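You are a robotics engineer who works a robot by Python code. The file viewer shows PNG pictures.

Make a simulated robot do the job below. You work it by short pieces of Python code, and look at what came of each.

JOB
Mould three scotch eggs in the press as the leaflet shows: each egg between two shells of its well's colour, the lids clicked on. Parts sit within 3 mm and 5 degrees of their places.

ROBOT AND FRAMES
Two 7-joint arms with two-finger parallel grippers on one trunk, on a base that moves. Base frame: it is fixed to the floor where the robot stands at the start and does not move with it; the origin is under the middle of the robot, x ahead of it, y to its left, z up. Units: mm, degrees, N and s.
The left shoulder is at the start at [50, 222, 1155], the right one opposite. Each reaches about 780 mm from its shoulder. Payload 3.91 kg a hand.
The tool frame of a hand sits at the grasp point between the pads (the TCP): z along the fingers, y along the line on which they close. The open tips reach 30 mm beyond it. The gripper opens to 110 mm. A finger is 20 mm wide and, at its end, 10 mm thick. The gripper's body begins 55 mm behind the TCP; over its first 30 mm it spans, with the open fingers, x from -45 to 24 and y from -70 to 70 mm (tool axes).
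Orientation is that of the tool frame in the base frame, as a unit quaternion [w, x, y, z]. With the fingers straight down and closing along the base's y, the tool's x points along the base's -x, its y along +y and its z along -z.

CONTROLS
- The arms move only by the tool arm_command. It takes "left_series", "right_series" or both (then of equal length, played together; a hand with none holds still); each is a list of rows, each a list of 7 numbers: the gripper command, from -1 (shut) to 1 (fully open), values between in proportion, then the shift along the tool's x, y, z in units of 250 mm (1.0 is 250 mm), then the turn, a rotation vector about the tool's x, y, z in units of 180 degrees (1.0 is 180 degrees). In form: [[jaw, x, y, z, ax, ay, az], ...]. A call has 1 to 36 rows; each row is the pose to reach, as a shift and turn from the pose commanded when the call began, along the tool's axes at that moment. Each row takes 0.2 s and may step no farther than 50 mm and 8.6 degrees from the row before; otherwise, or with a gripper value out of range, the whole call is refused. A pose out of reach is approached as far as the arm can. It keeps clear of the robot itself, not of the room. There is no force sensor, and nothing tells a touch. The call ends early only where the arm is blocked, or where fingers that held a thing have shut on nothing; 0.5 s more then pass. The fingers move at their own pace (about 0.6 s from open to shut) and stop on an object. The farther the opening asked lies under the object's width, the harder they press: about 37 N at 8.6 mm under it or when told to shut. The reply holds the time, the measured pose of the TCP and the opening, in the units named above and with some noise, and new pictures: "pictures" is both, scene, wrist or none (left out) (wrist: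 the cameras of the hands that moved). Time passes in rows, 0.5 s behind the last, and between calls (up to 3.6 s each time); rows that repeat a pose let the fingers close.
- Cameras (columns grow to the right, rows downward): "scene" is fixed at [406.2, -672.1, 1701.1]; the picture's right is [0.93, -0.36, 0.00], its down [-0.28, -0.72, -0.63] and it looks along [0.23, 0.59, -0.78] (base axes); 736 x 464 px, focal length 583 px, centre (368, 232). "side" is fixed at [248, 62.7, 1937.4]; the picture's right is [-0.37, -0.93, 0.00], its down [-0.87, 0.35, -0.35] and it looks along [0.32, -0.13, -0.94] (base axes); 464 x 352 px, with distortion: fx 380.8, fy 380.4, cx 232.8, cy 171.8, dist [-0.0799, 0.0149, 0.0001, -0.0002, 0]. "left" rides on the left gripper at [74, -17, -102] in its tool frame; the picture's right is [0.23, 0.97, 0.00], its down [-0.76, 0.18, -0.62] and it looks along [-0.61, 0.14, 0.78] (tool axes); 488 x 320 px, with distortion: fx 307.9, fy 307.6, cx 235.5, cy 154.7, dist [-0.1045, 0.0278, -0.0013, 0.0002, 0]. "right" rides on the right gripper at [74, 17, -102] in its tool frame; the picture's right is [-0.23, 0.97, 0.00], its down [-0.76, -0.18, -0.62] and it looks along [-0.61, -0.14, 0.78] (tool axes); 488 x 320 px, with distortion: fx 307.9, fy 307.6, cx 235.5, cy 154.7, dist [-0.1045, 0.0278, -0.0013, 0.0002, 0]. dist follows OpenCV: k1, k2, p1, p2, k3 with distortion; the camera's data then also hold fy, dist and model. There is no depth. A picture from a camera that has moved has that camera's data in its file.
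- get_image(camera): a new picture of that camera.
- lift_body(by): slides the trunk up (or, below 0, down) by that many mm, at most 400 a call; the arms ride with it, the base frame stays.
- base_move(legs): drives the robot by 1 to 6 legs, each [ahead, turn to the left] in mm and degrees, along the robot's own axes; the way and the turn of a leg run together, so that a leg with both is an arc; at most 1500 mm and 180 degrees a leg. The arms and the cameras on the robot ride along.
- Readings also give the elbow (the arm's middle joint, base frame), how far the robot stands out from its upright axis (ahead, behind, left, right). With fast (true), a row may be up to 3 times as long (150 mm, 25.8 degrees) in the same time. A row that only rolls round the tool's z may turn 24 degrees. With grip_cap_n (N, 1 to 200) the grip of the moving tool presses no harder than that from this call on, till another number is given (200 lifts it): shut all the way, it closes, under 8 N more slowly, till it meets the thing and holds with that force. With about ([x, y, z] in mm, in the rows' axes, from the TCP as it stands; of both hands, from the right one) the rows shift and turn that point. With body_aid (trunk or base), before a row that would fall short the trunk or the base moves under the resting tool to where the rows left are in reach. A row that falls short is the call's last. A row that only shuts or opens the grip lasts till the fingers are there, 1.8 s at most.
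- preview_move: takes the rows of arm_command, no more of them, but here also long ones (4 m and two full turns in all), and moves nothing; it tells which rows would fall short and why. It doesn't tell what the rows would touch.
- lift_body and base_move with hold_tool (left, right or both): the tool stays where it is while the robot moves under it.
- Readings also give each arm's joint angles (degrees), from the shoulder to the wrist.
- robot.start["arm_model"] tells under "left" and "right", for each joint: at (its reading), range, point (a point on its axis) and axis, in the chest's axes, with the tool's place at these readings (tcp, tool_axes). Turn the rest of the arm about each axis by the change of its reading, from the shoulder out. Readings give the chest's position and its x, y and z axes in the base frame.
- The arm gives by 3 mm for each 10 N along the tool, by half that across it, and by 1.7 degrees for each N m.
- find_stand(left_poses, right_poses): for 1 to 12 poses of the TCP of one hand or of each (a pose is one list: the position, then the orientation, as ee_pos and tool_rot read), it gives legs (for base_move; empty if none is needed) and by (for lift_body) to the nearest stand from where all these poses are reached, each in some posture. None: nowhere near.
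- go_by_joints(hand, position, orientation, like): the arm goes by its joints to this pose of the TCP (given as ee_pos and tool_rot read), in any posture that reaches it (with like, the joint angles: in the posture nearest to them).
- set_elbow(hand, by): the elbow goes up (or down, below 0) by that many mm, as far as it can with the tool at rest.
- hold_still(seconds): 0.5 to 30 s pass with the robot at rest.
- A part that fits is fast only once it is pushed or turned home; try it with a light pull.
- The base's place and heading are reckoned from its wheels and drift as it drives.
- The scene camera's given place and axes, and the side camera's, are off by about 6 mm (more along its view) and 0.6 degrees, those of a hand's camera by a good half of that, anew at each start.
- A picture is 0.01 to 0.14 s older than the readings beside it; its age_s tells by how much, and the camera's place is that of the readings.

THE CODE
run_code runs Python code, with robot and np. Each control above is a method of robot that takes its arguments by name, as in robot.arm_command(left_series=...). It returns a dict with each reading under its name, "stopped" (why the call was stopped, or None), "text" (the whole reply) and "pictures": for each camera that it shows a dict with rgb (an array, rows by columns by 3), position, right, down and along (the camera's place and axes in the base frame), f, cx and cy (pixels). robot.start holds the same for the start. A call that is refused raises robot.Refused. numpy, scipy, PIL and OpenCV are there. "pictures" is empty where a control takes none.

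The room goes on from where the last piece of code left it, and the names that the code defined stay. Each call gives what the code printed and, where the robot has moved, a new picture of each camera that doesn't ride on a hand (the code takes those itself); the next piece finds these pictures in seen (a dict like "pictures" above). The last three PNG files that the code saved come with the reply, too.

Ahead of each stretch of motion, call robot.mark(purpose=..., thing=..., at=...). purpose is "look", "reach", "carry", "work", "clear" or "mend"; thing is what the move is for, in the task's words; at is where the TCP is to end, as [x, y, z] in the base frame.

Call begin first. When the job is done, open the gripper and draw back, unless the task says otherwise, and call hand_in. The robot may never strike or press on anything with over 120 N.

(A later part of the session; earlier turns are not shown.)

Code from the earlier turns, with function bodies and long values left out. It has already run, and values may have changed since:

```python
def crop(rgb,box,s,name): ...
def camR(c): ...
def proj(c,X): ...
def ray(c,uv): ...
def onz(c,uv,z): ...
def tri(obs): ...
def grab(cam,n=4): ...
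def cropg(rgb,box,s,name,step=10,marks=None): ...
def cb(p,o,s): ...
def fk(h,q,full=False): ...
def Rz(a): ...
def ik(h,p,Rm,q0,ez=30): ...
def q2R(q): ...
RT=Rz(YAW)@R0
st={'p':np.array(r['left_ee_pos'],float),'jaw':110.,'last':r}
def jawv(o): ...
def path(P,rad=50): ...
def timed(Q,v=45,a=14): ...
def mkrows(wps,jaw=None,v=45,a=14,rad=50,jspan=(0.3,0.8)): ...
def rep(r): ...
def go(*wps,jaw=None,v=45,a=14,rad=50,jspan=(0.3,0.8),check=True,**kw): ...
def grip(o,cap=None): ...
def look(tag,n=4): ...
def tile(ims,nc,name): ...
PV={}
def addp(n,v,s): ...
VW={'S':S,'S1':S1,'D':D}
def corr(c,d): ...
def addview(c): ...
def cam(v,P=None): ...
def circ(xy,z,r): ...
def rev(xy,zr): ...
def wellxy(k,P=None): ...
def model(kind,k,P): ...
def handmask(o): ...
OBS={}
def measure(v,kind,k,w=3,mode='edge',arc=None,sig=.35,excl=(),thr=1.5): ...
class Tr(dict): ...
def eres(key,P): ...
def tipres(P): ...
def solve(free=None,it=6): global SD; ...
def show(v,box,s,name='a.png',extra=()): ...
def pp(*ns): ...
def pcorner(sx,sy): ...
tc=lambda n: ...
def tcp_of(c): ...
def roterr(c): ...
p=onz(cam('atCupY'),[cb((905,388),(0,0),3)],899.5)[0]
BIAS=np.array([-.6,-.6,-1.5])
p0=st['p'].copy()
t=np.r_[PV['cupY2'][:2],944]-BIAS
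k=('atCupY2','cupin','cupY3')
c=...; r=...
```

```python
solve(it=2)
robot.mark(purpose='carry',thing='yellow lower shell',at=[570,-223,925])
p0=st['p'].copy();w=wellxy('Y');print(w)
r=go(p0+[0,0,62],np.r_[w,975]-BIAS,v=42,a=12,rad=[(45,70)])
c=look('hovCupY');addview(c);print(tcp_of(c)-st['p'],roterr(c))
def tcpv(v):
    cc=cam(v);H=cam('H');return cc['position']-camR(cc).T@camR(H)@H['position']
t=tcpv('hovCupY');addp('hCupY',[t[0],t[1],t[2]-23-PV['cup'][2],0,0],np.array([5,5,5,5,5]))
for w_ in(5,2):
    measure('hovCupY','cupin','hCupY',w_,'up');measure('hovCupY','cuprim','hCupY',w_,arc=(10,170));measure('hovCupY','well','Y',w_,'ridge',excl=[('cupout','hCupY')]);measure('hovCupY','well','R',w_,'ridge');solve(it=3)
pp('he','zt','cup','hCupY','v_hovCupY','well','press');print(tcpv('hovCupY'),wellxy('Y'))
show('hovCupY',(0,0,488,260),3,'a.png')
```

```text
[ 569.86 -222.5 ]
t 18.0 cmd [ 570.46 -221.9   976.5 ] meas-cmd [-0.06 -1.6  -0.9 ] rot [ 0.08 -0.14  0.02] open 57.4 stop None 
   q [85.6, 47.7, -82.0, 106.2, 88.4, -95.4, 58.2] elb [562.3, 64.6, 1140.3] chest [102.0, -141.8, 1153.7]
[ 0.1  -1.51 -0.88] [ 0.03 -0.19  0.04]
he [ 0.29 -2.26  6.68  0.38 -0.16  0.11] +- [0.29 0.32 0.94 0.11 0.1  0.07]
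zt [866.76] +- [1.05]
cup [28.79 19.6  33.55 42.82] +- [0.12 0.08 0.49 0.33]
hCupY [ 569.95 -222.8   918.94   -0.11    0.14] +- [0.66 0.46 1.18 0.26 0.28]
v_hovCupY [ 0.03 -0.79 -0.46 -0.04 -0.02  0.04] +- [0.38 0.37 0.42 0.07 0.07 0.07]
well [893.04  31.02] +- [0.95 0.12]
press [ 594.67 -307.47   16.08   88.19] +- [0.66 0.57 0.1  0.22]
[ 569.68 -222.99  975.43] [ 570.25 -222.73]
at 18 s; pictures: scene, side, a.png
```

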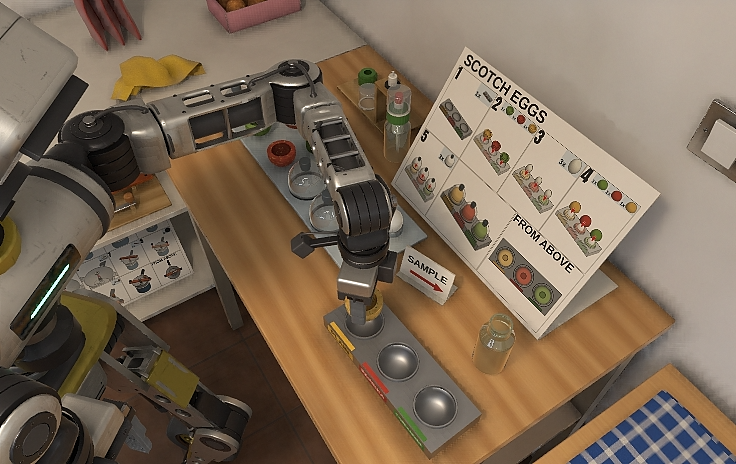

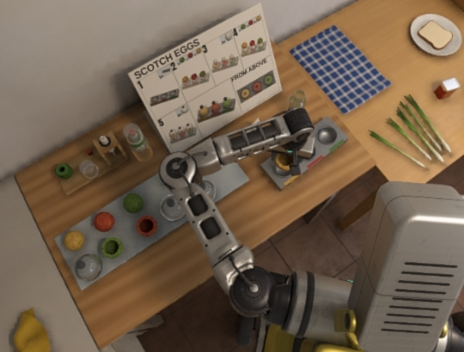

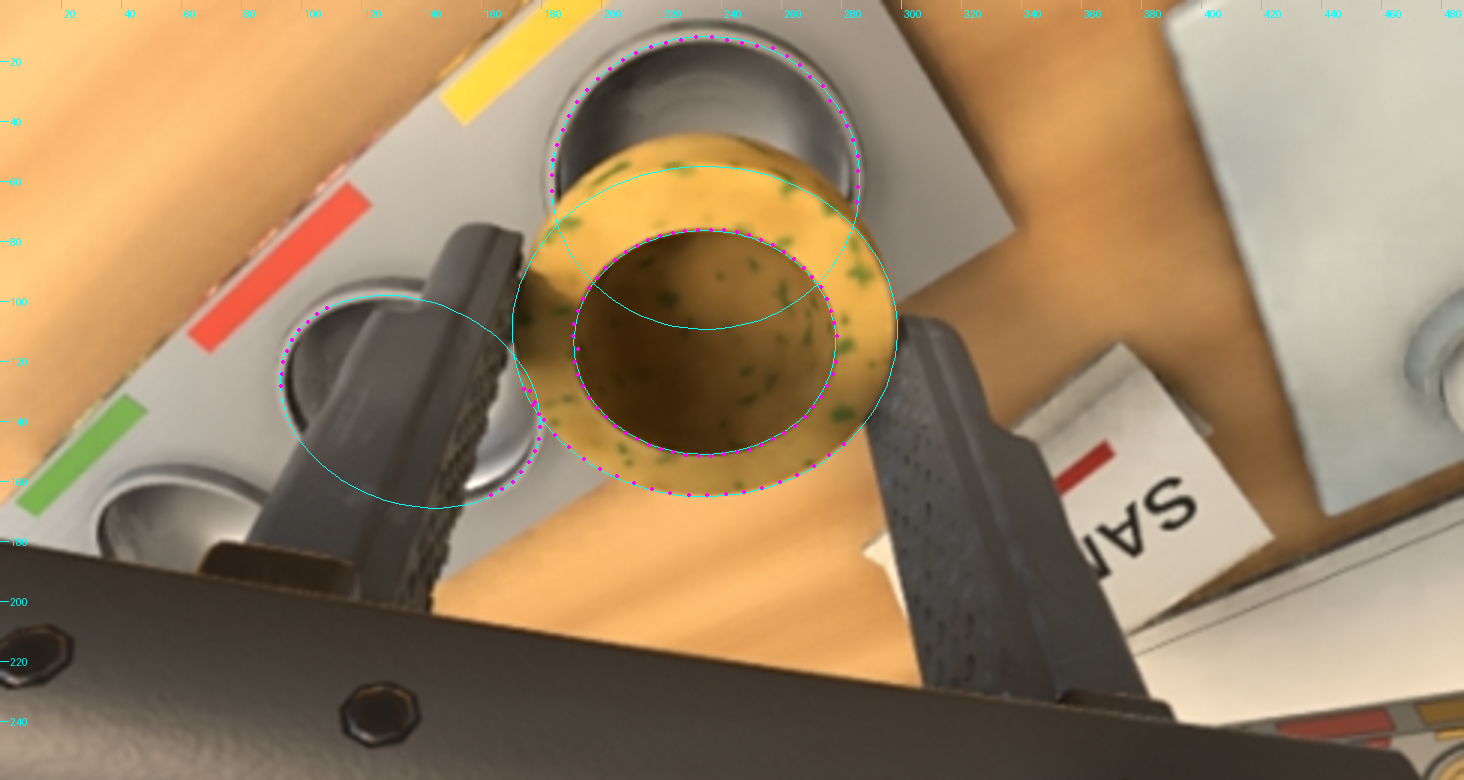

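```python
d=np.r_[wellxy('Y')-PV['hCupY'][:2],924.5-tcpv('hovCupY')[2]]
r=go(st['p']+d,v=16,a=7)
c=look('inCupY');addview(c);print(tcp_of(c)-st['p'],roterr(c))
def fitcup(v,name,init,others=(),w0=5,wellk=None):
    addp(name,init,np.array([5,5,5,5,5]))
    for w_ in(w0,2):
        measure(v,'cupin',name,w_,'up');measure(v,'cuprim',name,w_,arc=(10,170))
        for k in others: measure(v,'well',k,min(w_,3),'ridge',excl=[('cupout',name)] if k!=wellk else [('cuprim',name)],arc=(215,325) if k==wellk else None)
        solve([name,'v_'+v],it=3)
    pp(name,'v_'+v);print('tcp',tcpv(v),'rim in hand',np.r_[PV[name][:2],PV[name][2]+PV['cup'][2]]-tcpv(v))
t=tcpv('inCupY');fitcup('inCupY','iCupY',[t[0],t[1],t[2]-23-PV['cup'][2],0,0],'YR',wellk='Y')
show('inCupY',(0,0,488,260),3,'a.png')
VW['S3']=grab('scene',4);cropg(VW['S3']['rgb'],(320,270,420,370),9,'b.png')
```

```text
t 19.5 cmd [ 570.77 -221.82  925.57] meas-cmd [-1.07 -2.98  0.43] rot [-0.03 -0.11  0.02] open 57.4 stop None 
   q [80.7, 47.7, -85.7, 105.8, 83.2, -89.2, 57.9] elb [560.9, 64.9, 1122.2] chest [103.1, -142.3, 1155.8]
[-2.29 -1.55 -0.77] [ 0.04 -0.1  -0.03]
iCupY [ 569.05 -222.72  869.28   -0.25    0.13] +- [0.3  0.14 0.54 0.24 0.26]
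v_inCupY [ 0.61  0.67 -0.8   0.03  0.03 -0.07] +- [0.19 0.22 0.26 0.07 0.07 0.07]
tcp [ 568.73 -222.88  925.89] rim in hand [  0.32   0.16 -23.06]
at 20 s; pictures: scene, side, a.png, b.png
```

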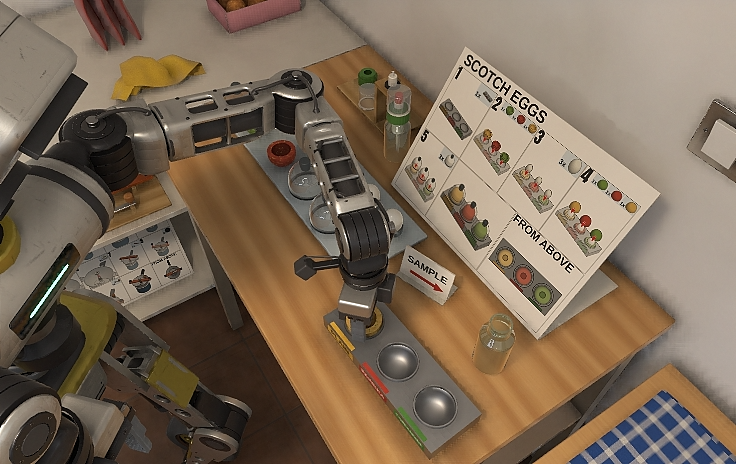

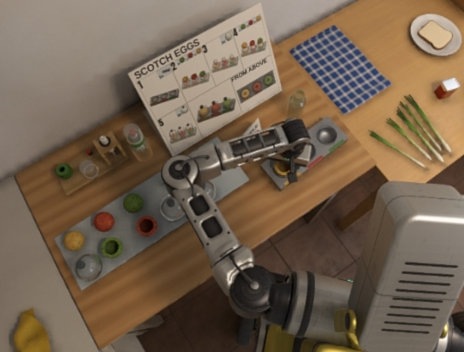

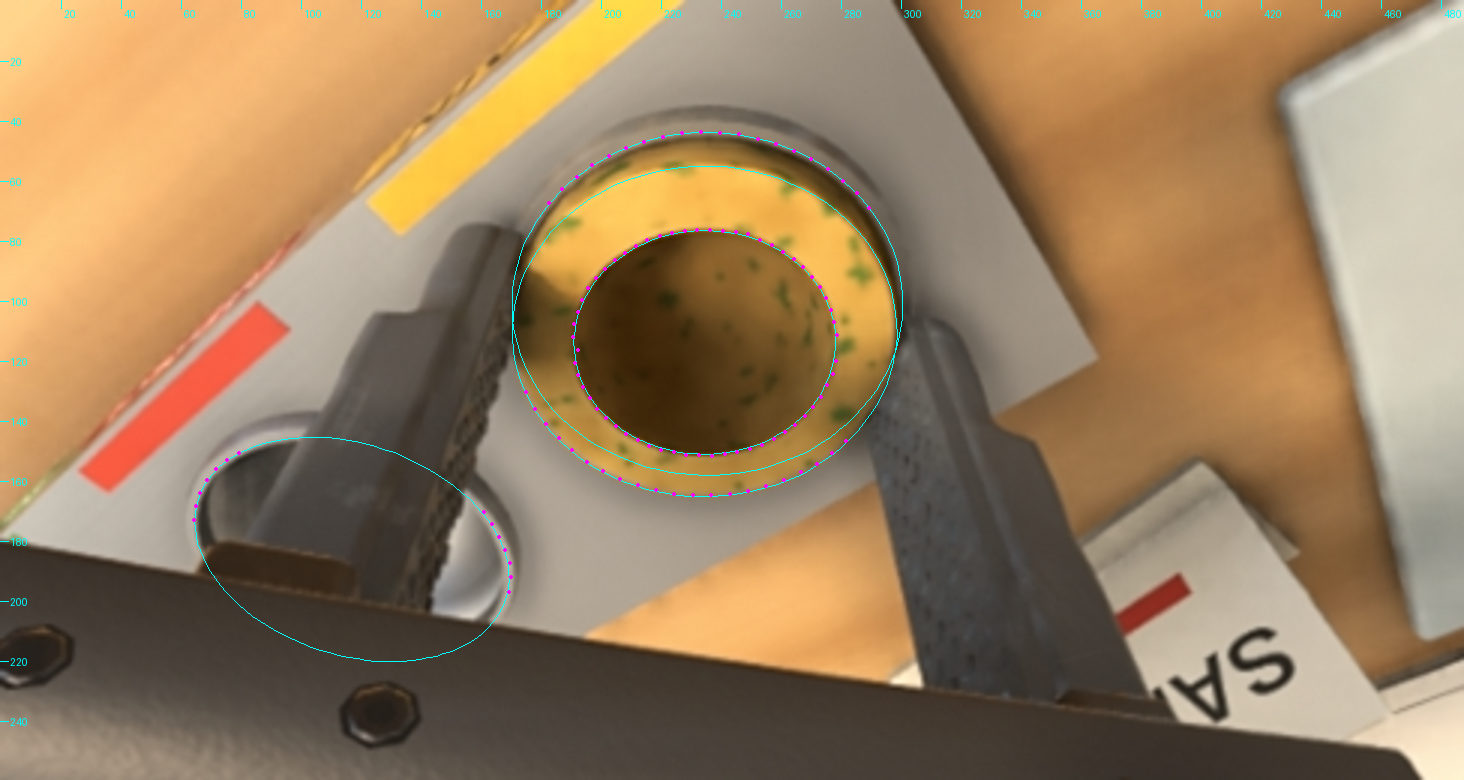

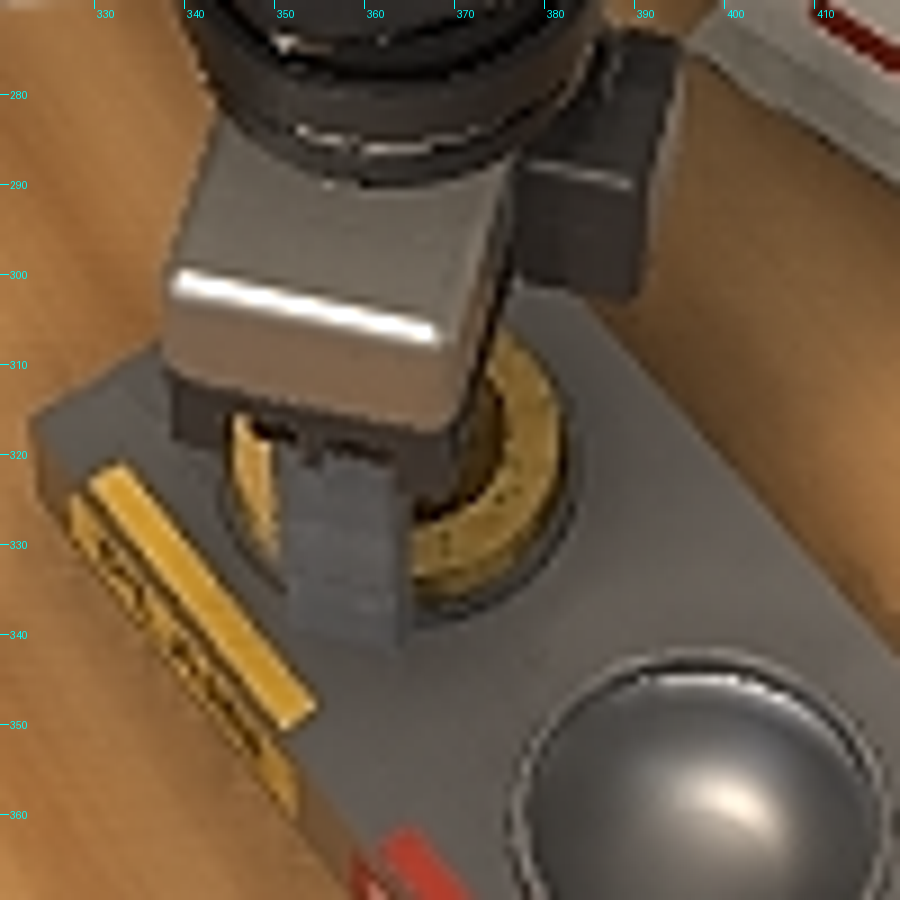

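```python
r=go(st['p']+[1.2,0.1,-.4])
robot.mark(purpose='clear',thing='yellow lower shell',at=[570,-223,925])
r=grip(74)
c=look('relCupY');addview(c)
fitcup('relCupY','rCupY',PV['iCupY'],'YR',wellk='Y');print(wellxy('Y'))
show('relCupY',(0,0,488,260),3,'a.png')
```

```text
t 20.0 cmd [ 571.97 -221.72  925.17] meas-cmd [-0.37 -1.28  0.23] rot [-0.03 -0.11 -0.09] open 57.4 stop None 
   q [80.7, 47.7, -85.6, 105.5, 83.2, -89.2, 57.6] elb [562.0, 65.9, 1123.1] chest [103.2, -142.3, 1155.8]
t 20.6 cmd [ 571.97 -221.72  925.17] meas-cmd [-0.27 -1.28  0.33] rot [-0.03 -0.11 -0.09] open 74.4 stop None 
   q [80.7, 47.6, -85.6, 105.4, 83.3, -89.2, 57.5] elb [562.0, 65.9, 1123.1] chest [103.1, -142.3, 1155.8]
rCupY [ 570.59 -222.95  867.16   -0.33    0.16] +- [0.3  0.14 0.54 0.22 0.24]
v_relCupY [-0.03  0.24 -1.56  0.02  0.03  0.01] +- [0.2  0.23 0.31 0.07 0.07 0.07]
tcp [ 570.45 -223.15  925.67] rim in hand [  0.14   0.2  -24.96]
[ 570.25 -222.73]
at 21 s; pictures: scene, side, a.png
```

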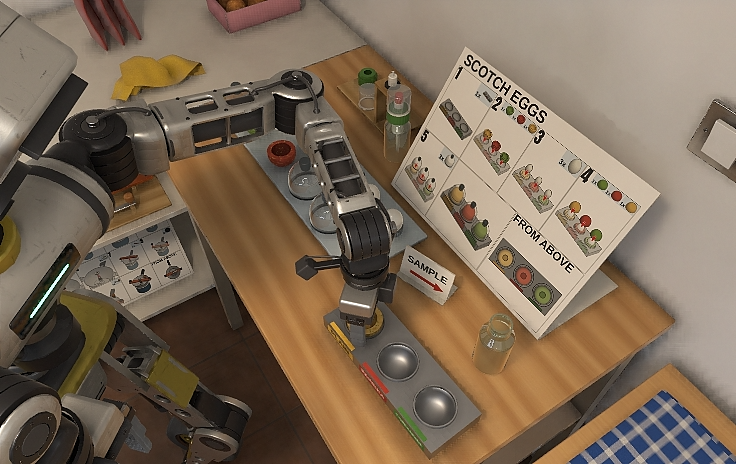

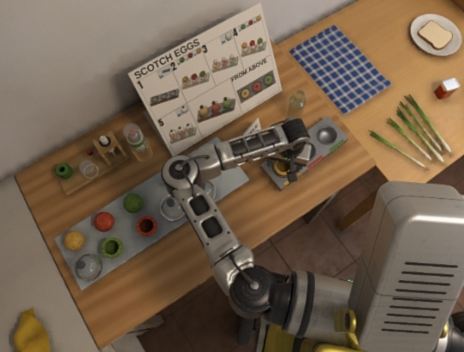

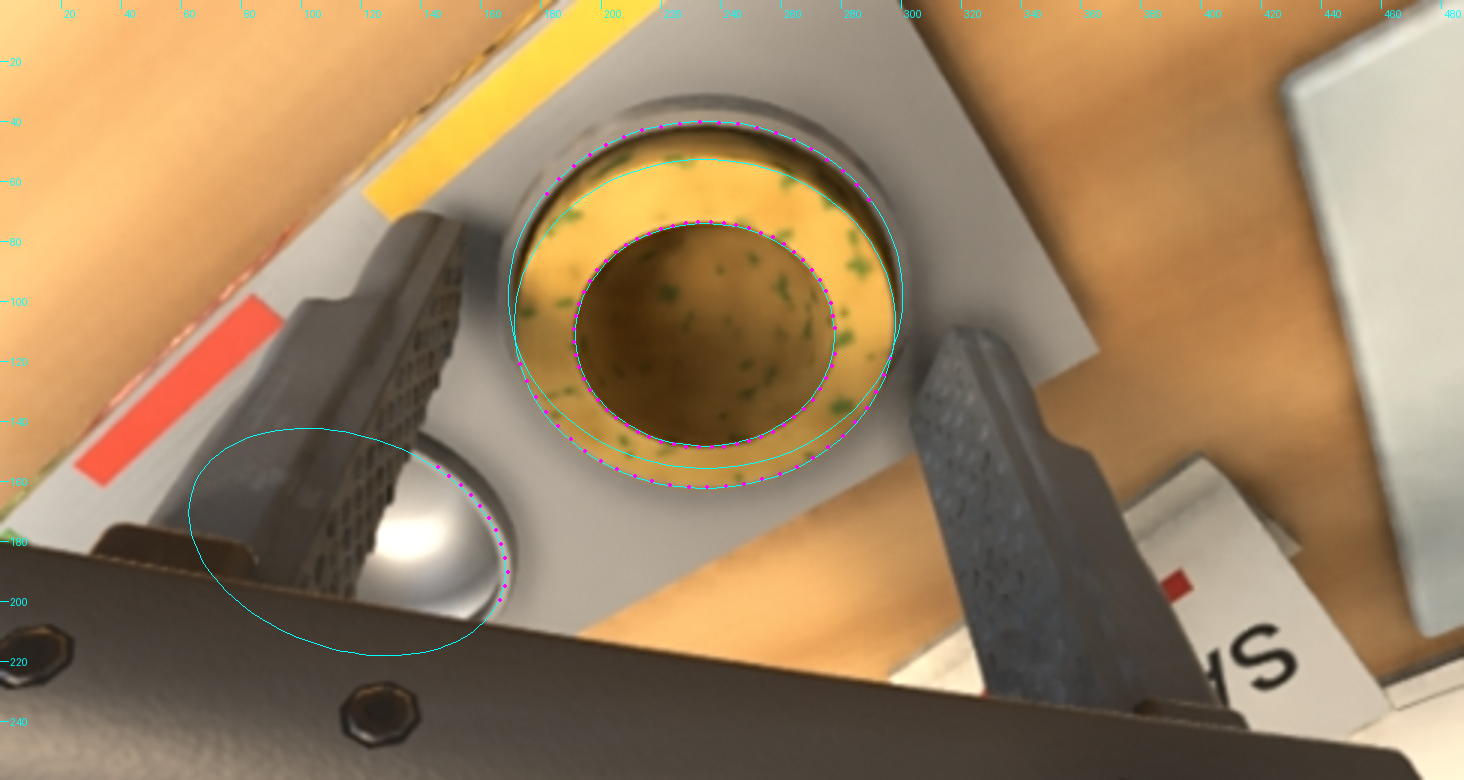

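```python
solve(it=2);pp('he','zt','cup','cupR','cupG','well','press','rCupY')
BIAS=np.array([-.6,-1.6,-1.0])
robot.mark(purpose='reach',thing='red lower shell',at=[546,207,923])
p0=st['p'].copy();xy=PV['cupR']
r=go(np.r_[p0[:2],992],np.r_[xy,992]-BIAS,np.r_[xy,948]-BIAS,v=47,a=14,rad=[(50,80),(70,36)])
c=look('preCupR');addview(c);print(tcp_of(c)-st['p'],roterr(c))
for w_ in(6,2):
    v='preCupR';measure(v,'cupin','cupR',w_,'up');measure(v,'cuprim','cupR',w_,arc=(10,170));measure(v,'dome','domeG',w_,sig=.6);measure(v,'egg','egg1',w_,excl=[('cupout','cupR')]);solve(it=2)
pp('he','zt','cup','cupR','v_preCupR','dome');print(tcpv(v))
show(v,(0,0,488,260),3,'a.png',extra=[('knob','knob2'),('lidbase','knob2'),('dome','domeR')])
```

```text
he [ 0.26 -2.26  6.49  0.39 -0.17  0.1 ] +- [0.28 0.31 0.91 0.1  0.1  0.07]
zt [866.46] +- [0.98]
cup [28.78 19.7  33.48 42.84] +- [0.11 0.08 0.48 0.31]
cupR [545.2  206.19] +- [0.76 0.85]
cupG [521.14 314.43] +- [0.9  1.16]
well [892.51  31.09] +- [0.89 0.1 ]
press [ 594.88 -307.78   16.1    88.28] +- [0.59 0.48 0.1  0.21]
rCupY [ 570.69 -223.15  866.81   -0.31    0.16] +- [0.61 0.38 1.12 0.23 0.26]
t 23.9 cmd [545.8  207.79 949.  ] meas-cmd [ 0.7  -0.19  0.  ] rot [-0.11  0.03 -0.09] open 74.4 stop None 
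   q [86.6, 126.1, -92.1, 117.2, 89.6, -84.8, -9.0] elb [276.3, 311.4, 1164.1] chest [102.8, -143.3, 1157.6]
[0.28 0.05 0.14] [-0.11  0.01 -0.04]
he [ 0.24 -2.26  6.64  0.38 -0.17  0.06] +- [0.26 0.29 0.91 0.1  0.09 0.06]
zt [867.33] +- [0.91]
cup [28.73 19.69 32.58 42.76] +- [0.1  0.07 0.33 0.3 ]
cupR [545.77 206.04] +- [0.63 0.53]
v_preCupR [-0.06 -0.57 -0.11 -0.03 -0.03  0.02] +- [0.49 0.42 0.47 0.07 0.07 0.08]
dome [29.26 37.71] +- [0.22 0.46]
[545.55 208.04 948.83]
at 24 s; pictures: scene, side, a.png
```

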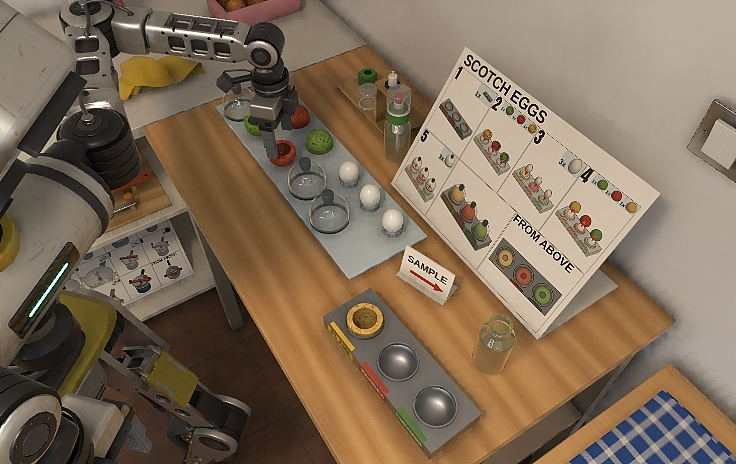

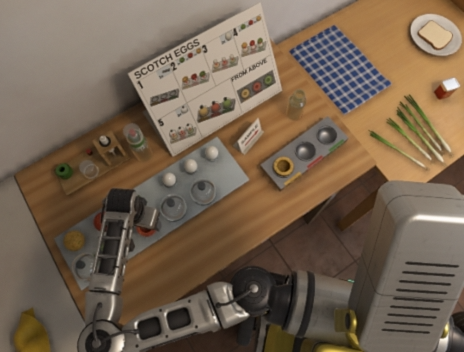

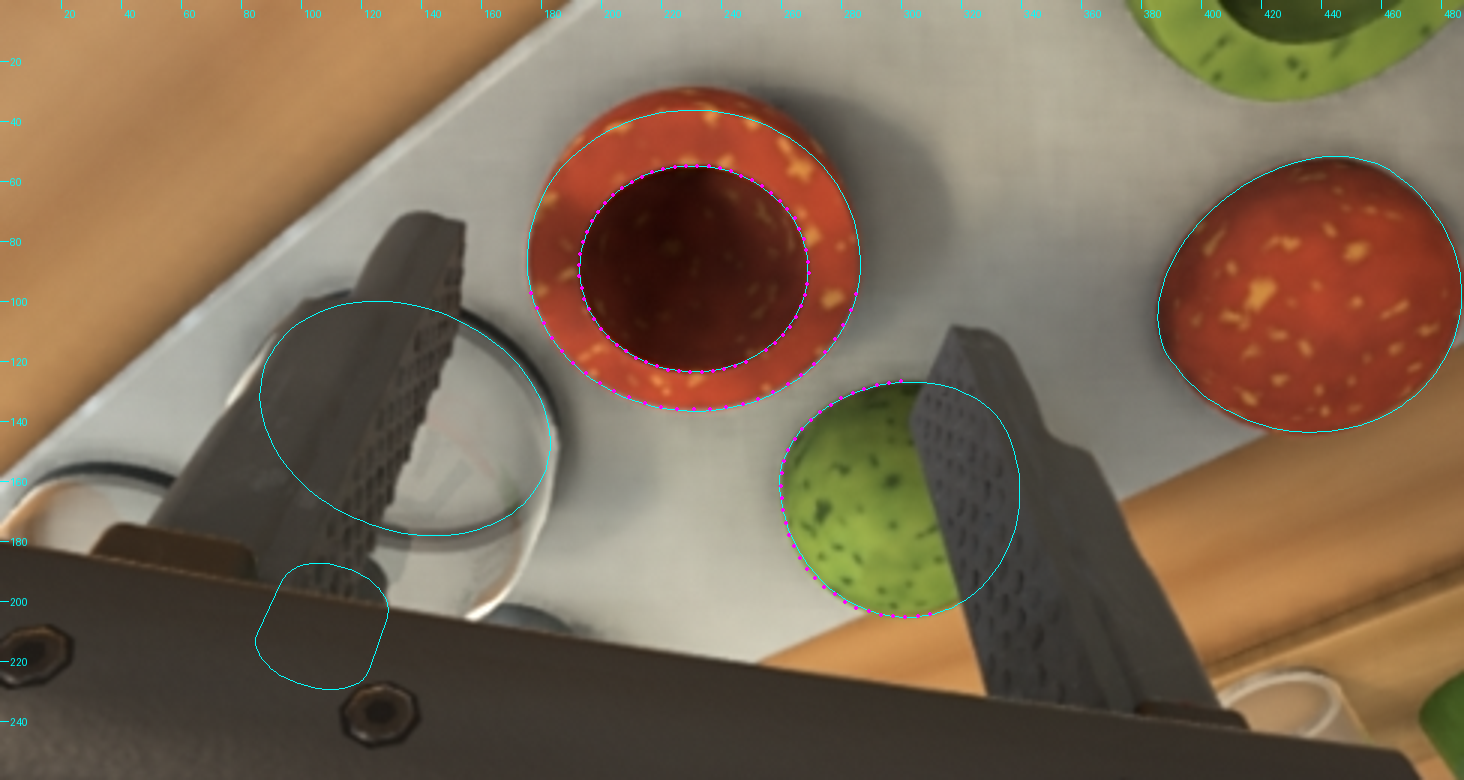

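```python
def rimz(n): return (PV[n][2] if len(PV[n])>2 else PV['zt'][0])+PV['cup'][2]
def pick_cup(k):
    n='cup'+k;d=np.r_[PV[n],rimz(n)+23.3]-tcpv('preCup'+k)
    go(st['p']+d,v=25,a=12)
    v='atCup'+k;c=look(v,2);addview(c);measure(v,'cupin',n,7,'up',thr=4)
    ok=(v,'cupin',n) in OBS and len(OBS[(v,'cupin',n)][0])>45
    if not ok: show(v,(0,0,488,260),3,'a.png');raise RuntimeError('moved')
    solve(['v_'+v],3);print('cup-tcp',np.r_[PV[n],rimz(n)]-tcpv(v))
    r=grip(0,12);assert 55<r['left_opening']<60
def carry_cup(k,zc):
    w=wellxy(k);robot.mark(purpose='carry',thing={'R':'red','G':'green'}[k]+' lower shell',at=[float(w[0]),float(w[1]),924])
    p0=st['p'].copy()
    go(np.r_[p0[:2],zc],np.r_[w,zc]-BIAS,np.r_[w,955]-BIAS,v=45,a=12,rad=[(60,35),(110,50)])
    v='hovCup'+k;c=look(v);addview(c);t=tcpv(v)
    n='hCup'+k;addp(n,[t[0],t[1],t[2]-23-PV['cup'][2],0,0],5)
    for w_ in(5,2):
        measure(v,'cupin',n,w_,'up');measure(v,'cuprim',n,w_,arc=(10,170));measure(v,'well',k,min(w_,4),'ridge',excl=[('cupout',n)]);solve([n,'v_'+v],it=3)
    pp(n,'v_'+v);print('tcp',tcpv(v),'well',w,'rim',rimz(n),'seat',rimz('rCupY'))
    show(v,(0,0,488,260),3,'a.png',extra=[('well','G'),('well','Y')])
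pick_cup('R');carry_cup('R',1020)
```

```text
t 24.9 cmd [546.01 205.79 923.37] meas-cmd [ 0.89 -2.09 -0.37] rot [ 0.    0.   -0.09] open 74.4 stop None 
   q [85.8, 125.1, -97.1, 117.0, 87.4, -79.6, -8.2] elb [283.1, 311.7, 1167.5] chest [102.8, -143.3, 1157.6]
cup-tcp [ -0.14   0.76 -21.5 ]
t 26.4 cmd [546.01 205.79 923.37] meas-cmd [ 0.69 -2.09 -0.47] rot [ 0.    0.   -0.09] open 56.0 stop None 
   q [85.8, 125.2, -97.1, 117.0, 87.4, -79.5, -8.2] elb [282.2, 311.1, 1167.7] chest [102.7, -143.3, 1157.6]
t 30.5 cmd [ 595.37 -306.09  956.  ] meas-cmd [-1.17 -0.81  2.  ] rot [ 0.    0.   -0.09] open 55.8 stop None 
   q [83.4, 31.2, -81.5, 85.5, 84.0, -94.6, 53.6] elb [565.1, -20.9, 1126.7] chest [101.0, -141.1, 1152.6]
hCupR [ 593.7  -307.44  901.8     0.04    0.13] +- [0.33 0.16 0.69 0.24 0.25]
v_hovCupR [-0.99 -0.03 -0.37 -0.01  0.04  0.01] +- [0.23 0.27 0.51 0.07 0.07 0.08]
tcp [ 593.42 -307.54  956.74] well [ 594.77 -307.69] rim 934.3725179141248 seat 900.283304439883
at 30 s; pictures: scene, side, a.png
```

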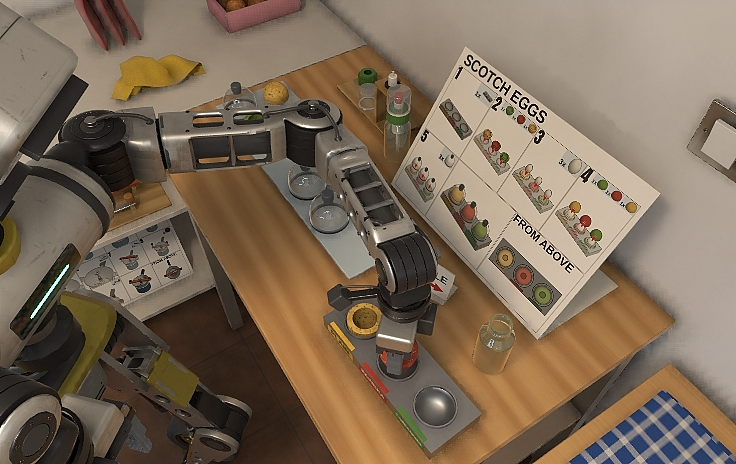

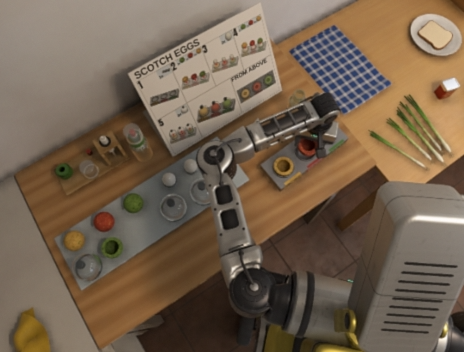

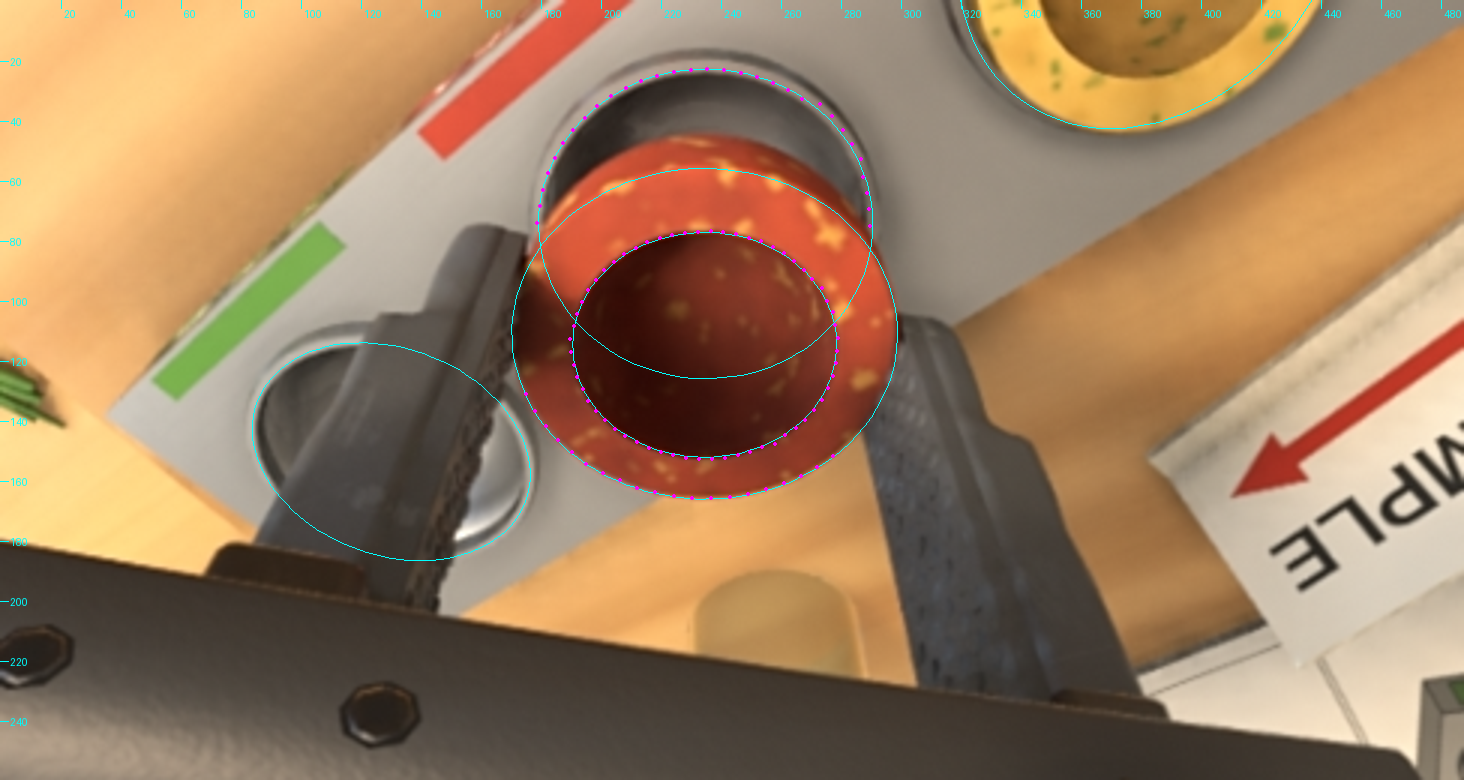

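```python
def place_cup(k):
    d=np.r_[wellxy(k)-PV['hCup'+k][:2],PV['well'][0]+31.0-tcpv('hovCup'+k)[2]]
    go(st['p']+d,v=14,a=7)
    v='inCup'+k;c=look(v);addview(c);t=tcpv(v)
    oth={'R':'RG','G':'G'}[k]
    fitcup(v,'iCup'+k,[t[0],t[1],t[2]-23-PV['cup'][2],0,0],oth,wellk=k)
    e=wellxy(k)-PV['iCup'+k][:2];print('err',e,'rim',rimz('iCup'+k))
    if np.linalg.norm(e)>1.3 or rimz('iCup'+k)>903.5: show(v,(0,0,488,260),3,'a.png');return False
    robot.mark(purpose='clear',thing={'R':'red','G':'green'}[k]+' lower shell',at=[float(x) for x in st['p']])
    grip(74)
    v='relCup'+k;c=look(v);addview(c);fitcup(v,'rCup'+k,PV['iCup'+k],oth,wellk=k);print(wellxy(k),rimz('rCup'+k))
    show(v,(0,0,488,260),3,'a.png');return True
place_cup('R')
```

```text
t 31.8 cmd [ 596.44 -306.34  922.75] meas-cmd [-0.14 -1.06  1.25] rot [-0.03 -0.11 -0.09] open 55.8 stop None 
   q [80.1, 30.9, -82.6, 84.4, 81.3, -91.4, 52.7] elb [562.1, -19.4, 1108.8] chest [100.7, -141.0, 1152.7]
iCupR [ 595.91 -307.68  869.78   -0.1     0.05] +- [0.29 0.14 0.52 0.23 0.25]
v_inCupR [-0.47  0.51  0.43  0.   -0.01 -0.04] +- [0.19 0.22 0.24 0.07 0.07 0.06]
tcp [ 595.57 -307.73  924.8 ] rim in hand [  0.34   0.06 -22.44]
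err [-1.14 -0.01] rim 902.3565992927446
t 32.4 cmd [ 596.44 -306.34  922.75] meas-cmd [ 0.66 -2.06  0.35] rot [-0.03 -0.11 -0.09] open 74.1 stop None 
   q [79.9, 30.9, -82.7, 84.4, 81.1, -91.2, 52.7] elb [560.8, -20.8, 1110.2] chest [101.0, -141.1, 1152.6]
rCupR [ 595.57 -307.68  867.9    -0.08   -0.16] +- [0.29 0.14 0.53 0.21 0.23]
v_relCupR [-0.39  1.07 -0.5   0.05  0.01  0.04] +- [0.19 0.22 0.32 0.07 0.07 0.07]
tcp [ 595.63 -307.78  922.99] rim in hand [ -0.06   0.1  -22.51]
[ 594.77 -307.69] 900.4804669309774
at 32 s; pictures: scene, side, a.png
```

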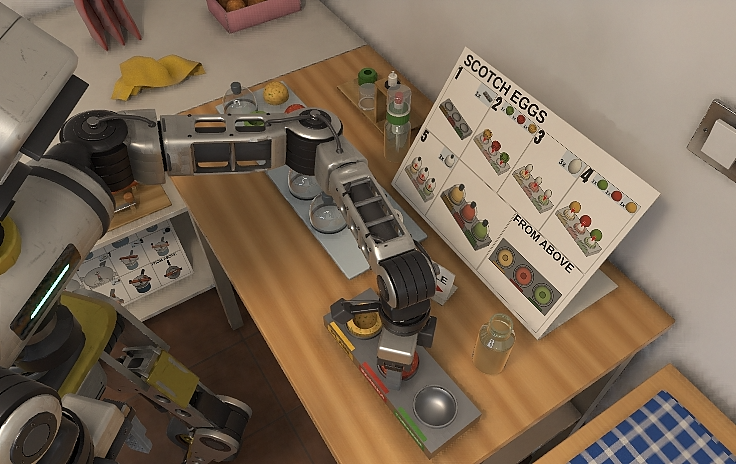

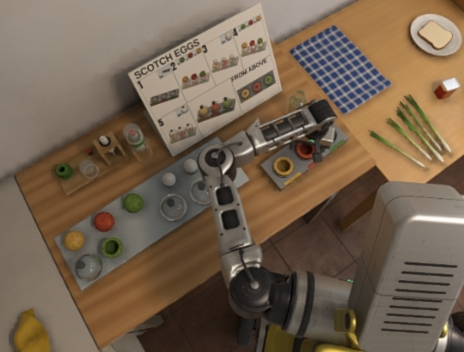

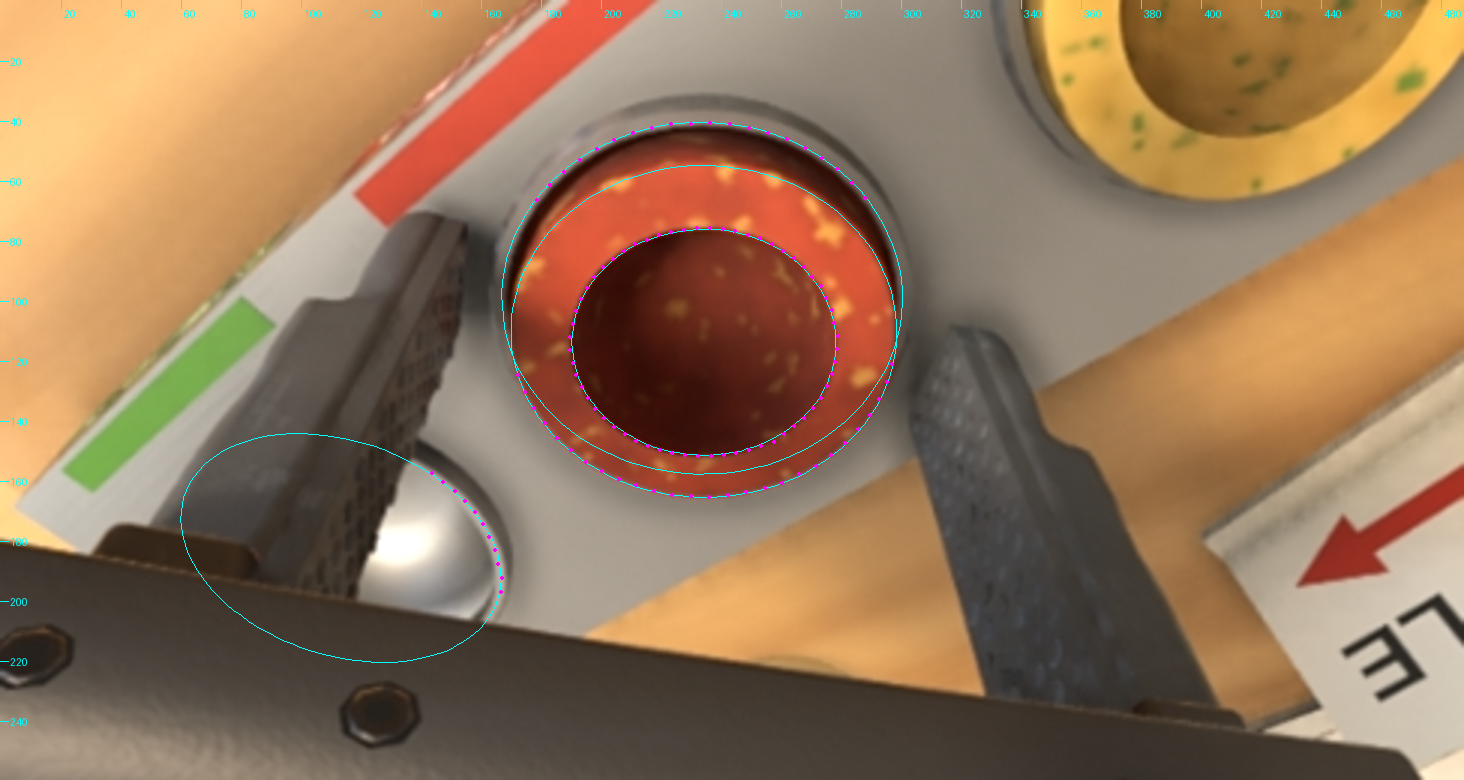

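```python
robot.mark(purpose='reach',thing='green lower shell',at=[521,314,923])
p0=st['p'].copy();xy=PV['cupG'];BL=np.array([0,-.3,-.8])
r=go(np.r_[p0[:2],992],np.r_[xy,992]-BL,np.r_[xy,948]-BL,v=47,a=14,rad=[(50,80),(70,36)])
c=look('preCupG');addview(c);print(tcp_of(c)-st['p'],roterr(c))
for w_ in(6,2):
    v='preCupG';measure(v,'cupin','cupG',w_,'up');measure(v,'cuprim','cupG',w_,arc=(10,170))
    for k in'YRG':measure(v,'dome','dome'+k,min(w_,3),'chroma',sig=.6,excl=[('cupout','cupG')])
    solve(it=2)
pp('he','zt','cup','cupG','v_preCupG','dome');print(tcpv(v))
show(v,(0,0,488,260),3,'a.png')
```

```text
t 36.6 cmd [521.9  314.36 948.8 ] meas-cmd [-0.9  -0.86  0.5 ] rot [-0.14 -0.08 -0.09] open 74.1 stop None 
   q [84.4, 134.6, -92.2, 103.6, 92.5, -83.0, -31.3] elb [232.9, 309.7, 1173.4] chest [102.5, -142.8, 1154.1]
[-0.82 -0.11 -1.01] [-0.01  0.01 -0.03]
he [ 0.22 -2.21  6.76  0.36 -0.17  0.03] +- [0.22 0.26 0.87 0.08 0.08 0.05]
zt [867.69] +- [0.82]
cup [28.59 19.7  32.23 42.63] +- [0.08 0.05 0.25 0.3 ]
cupG [522.16 313.64] +- [0.57 0.44]
v_preCupG [ 0.3  -0.11 -0.44  0.01  0.01  0.02] +- [0.42 0.37 0.42 0.07 0.07 0.06]
dome [29.4  36.94] +- [0.13 0.27]
[520.87 314.63 948.08]
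at 37 s; pictures: scene, side, a.png
```

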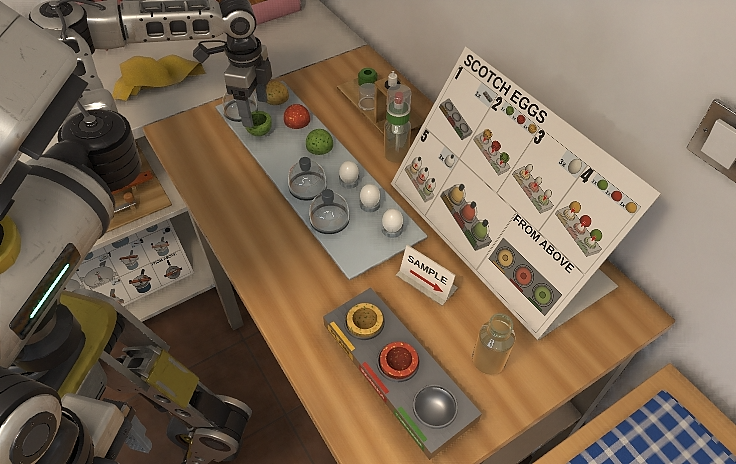

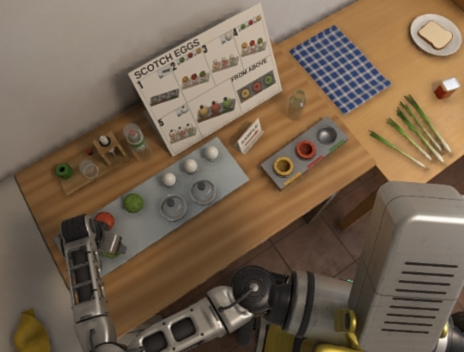

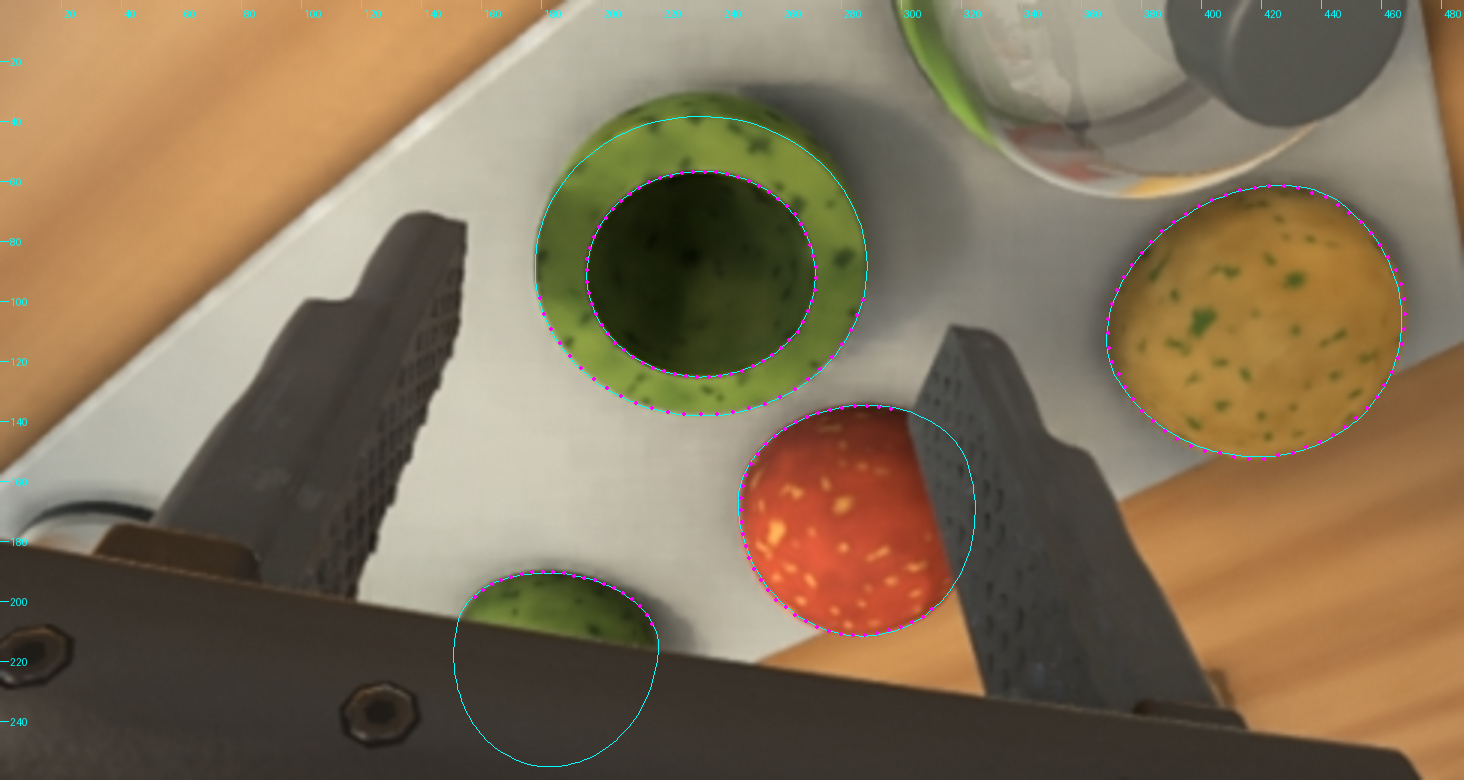

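```python
def pick_cup(k):
    n='cup'+k;d=np.r_[PV[n],rimz(n)+24.5]-tcpv('preCup'+k)
    go(st['p']+d,v=25,a=12)
    v='atCup'+k;c=look(v,2);addview(c);measure(v,'cupin',n,7,'up',thr=4)
    ok=(v,'cupin',n) in OBS and len(OBS[(v,'cupin',n)][0])>45
    if not ok: show(v,(0,0,488,260),3,'a.png');raise RuntimeError('moved')
    solve(['v_'+v],3);print('cup-tcp',np.r_[PV[n],rimz(n)]-tcpv(v))
    r=grip(0,12);assert 54<r['left_opening']<60
pick_cup('G');BIAS=np.array([-1,-1.4,0]);carry_cup('G',1020)
```

```text
t 37.7 cmd [523.19 313.37 925.13] meas-cmd [-0.89 -0.87  0.77] rot [-0.03 -0.11 -0.09] open 74.1 stop None 
   q [86.7, 133.9, -97.0, 103.3, 90.1, -80.2, -30.8] elb [234.7, 308.4, 1164.4] chest [102.5, -142.9, 1155.8]
cup-tcp [  0.24   0.42 -25.32]
t 39.2 cmd [523.19 313.37 925.13] meas-cmd [-0.89 -0.67  0.67] rot [-0.03 -0.11 -0.09] open 56.5 stop None 
   q [86.7, 133.9, -97.1, 103.3, 90.1, -80.1, -30.8] elb [234.7, 308.4, 1164.4] chest [102.5, -142.9, 1155.8]
t 44.3 cmd [ 619.88 -390.4   955.  ] meas-cmd [-0.78 -1.6   1.9 ] rot [ 0.08 -0.14 -0.09] open 56.5 stop None 
   q [84.1, 12.2, -79.5, 56.1, 79.9, -94.3, 42.9] elb [535.8, -116.4, 1125.4] chest [102.2, -142.1, 1154.0]
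hCupG [ 619.05 -390.63  898.09   -0.04    0.36] +- [0.33 0.15 0.68 0.24 0.25]
v_hovCupG [ 0.17  0.7  -0.13  0.03 -0.01 -0.01] +- [0.23 0.27 0.49 0.07 0.07 0.08]
tcp [ 618.72 -390.74  955.62] well [ 618.88 -391.8 ] rim 930.3200709750935 seat 900.3763573951034
at 44 s; pictures: scene, side, a.png
```

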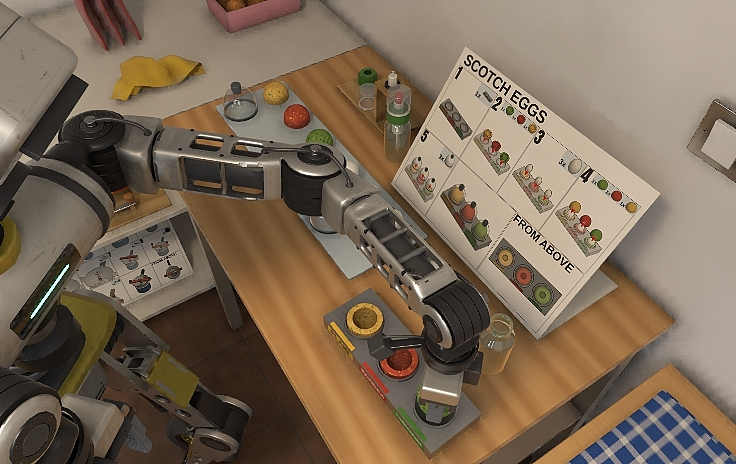

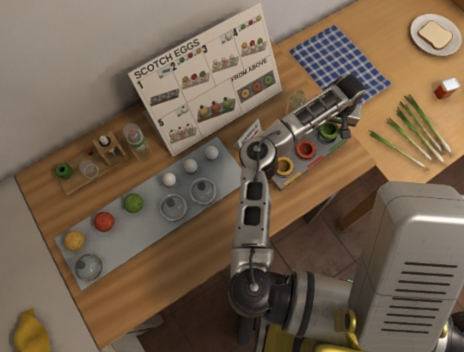

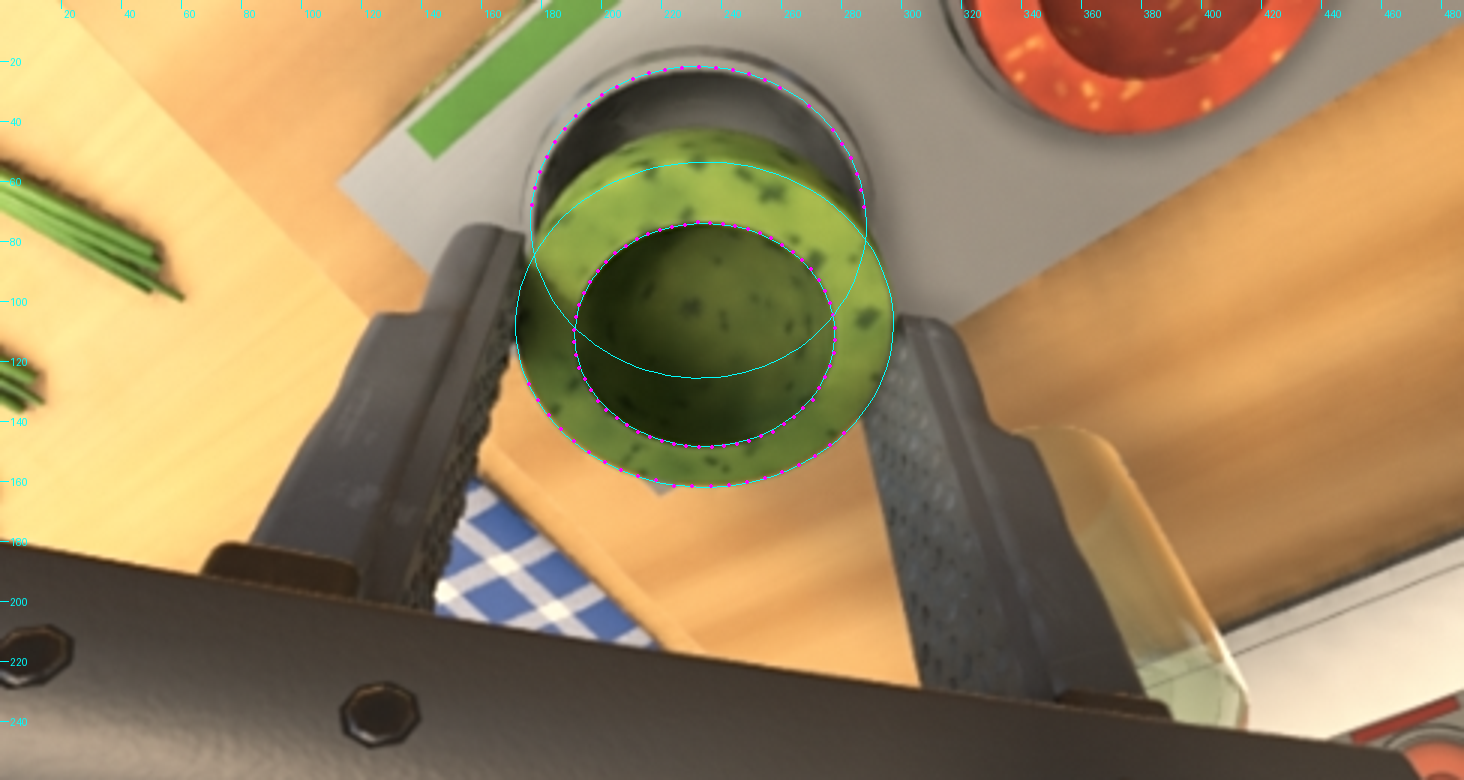

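```python
def place_cup(k):
    d=np.r_[wellxy(k)-PV['hCup'+k][:2],rimz('rCupY')+.3-rimz('hCup'+k)]
    go(st['p']+d,v=14,a=7)
    v='inCup'+k;c=look(v);addview(c);t=tcpv(v)
    oth={'R':'RG','G':'G'}[k]
    measure(v,'cupin','rCupR',4,'up')
    fitcup(v,'iCup'+k,[t[0],t[1],t[2]-25-PV['cup'][2],0,0],oth,wellk=k)
    e=wellxy(k)-PV['iCup'+k][:2];print('err',e,'rim',rimz('iCup'+k))
    if np.linalg.norm(e)>1.3 or rimz('iCup'+k)>903.5: show(v,(0,0,488,260),3,'a.png');return False
    robot.mark(purpose='clear',thing={'R':'red','G':'green'}[k]+' lower shell',at=[float(x) for x in st['p']])
    grip(70)
    v='relCup'+k;c=look(v);addview(c);measure(v,'cupin','rCupR',4,'up');fitcup(v,'rCup'+k,PV['iCup'+k],oth,wellk=k);print(wellxy(k),rimz('rCup'+k))
    show(v,(0,0,488,260),3,'a.png');return True
place_cup('G')
pp('egg','egg1','egg2','egg3','zt')
tile([show('atCupY',(380,70,488,200),6,'b.png'),show('preCupY2',(320,40,428,170),6,'b.png'),show('start',(410,125,482,195),9,'b.png'),show('S',(350,175,415,240),10,'b.png')],2,'b.png')
```

```text
t 45.5 cmd [ 619.71 -391.58  925.36] meas-cmd [ 0.29 -0.92  0.24] rot [-0.03 -0.11 -0.09] open 56.5 stop None 
   q [81.2, 11.7, -80.2, 55.0, 78.2, -91.5, 42.3] elb [533.9, -115.1, 1111.8] chest [102.1, -142.0, 1154.0]
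iCupG [ 618.71 -391.73  868.67   -0.07    0.3 ] +- [0.3  0.15 0.56 0.24 0.25]
v_inCupG [ 0.49 -1.03 -1.45 -0.06 -0.03 -0.03] +- [0.22 0.21 0.26 0.08 0.07 0.07]
tcp [ 618.45 -391.85  926.03] rim in hand [  0.25   0.12 -25.13]
err [ 0.17 -0.07] rim 900.8979369428662
t 46.1 cmd [ 619.71 -391.58  925.36] meas-cmd [ 0.79 -1.02 -0.96] rot [-0.07 -0.22 -0.23] open 69.6 stop None 
   q [81.1, 11.7, -80.2, 55.1, 78.1, -91.4, 42.4] elb [533.5, -116.7, 1114.8] chest [102.1, -142.1, 1154.0]
rCupG [ 618.88 -391.5   868.83   -0.2     0.28] +- [0.27 0.12 0.49 0.22 0.23]
v_relCupG [ 0.16  0.65 -0.78  0.01  0.01 -0.02] +- [0.19 0.19 0.18 0.08 0.07 0.07]
tcp [ 618.53 -391.62  925.03] rim in hand [  0.36   0.12 -23.98]
[ 618.88 -391.8 ] 901.0549792048206
egg [18.96 24.1  25.2 ] +- None
egg1 [655.86 102.98] +- None
egg2 [673.32  30.24] +- None
egg3 [690.74 -42.21] +- None
zt [867.69] +- None
at 46 s; pictures: scene, side, a.png, b.png
```

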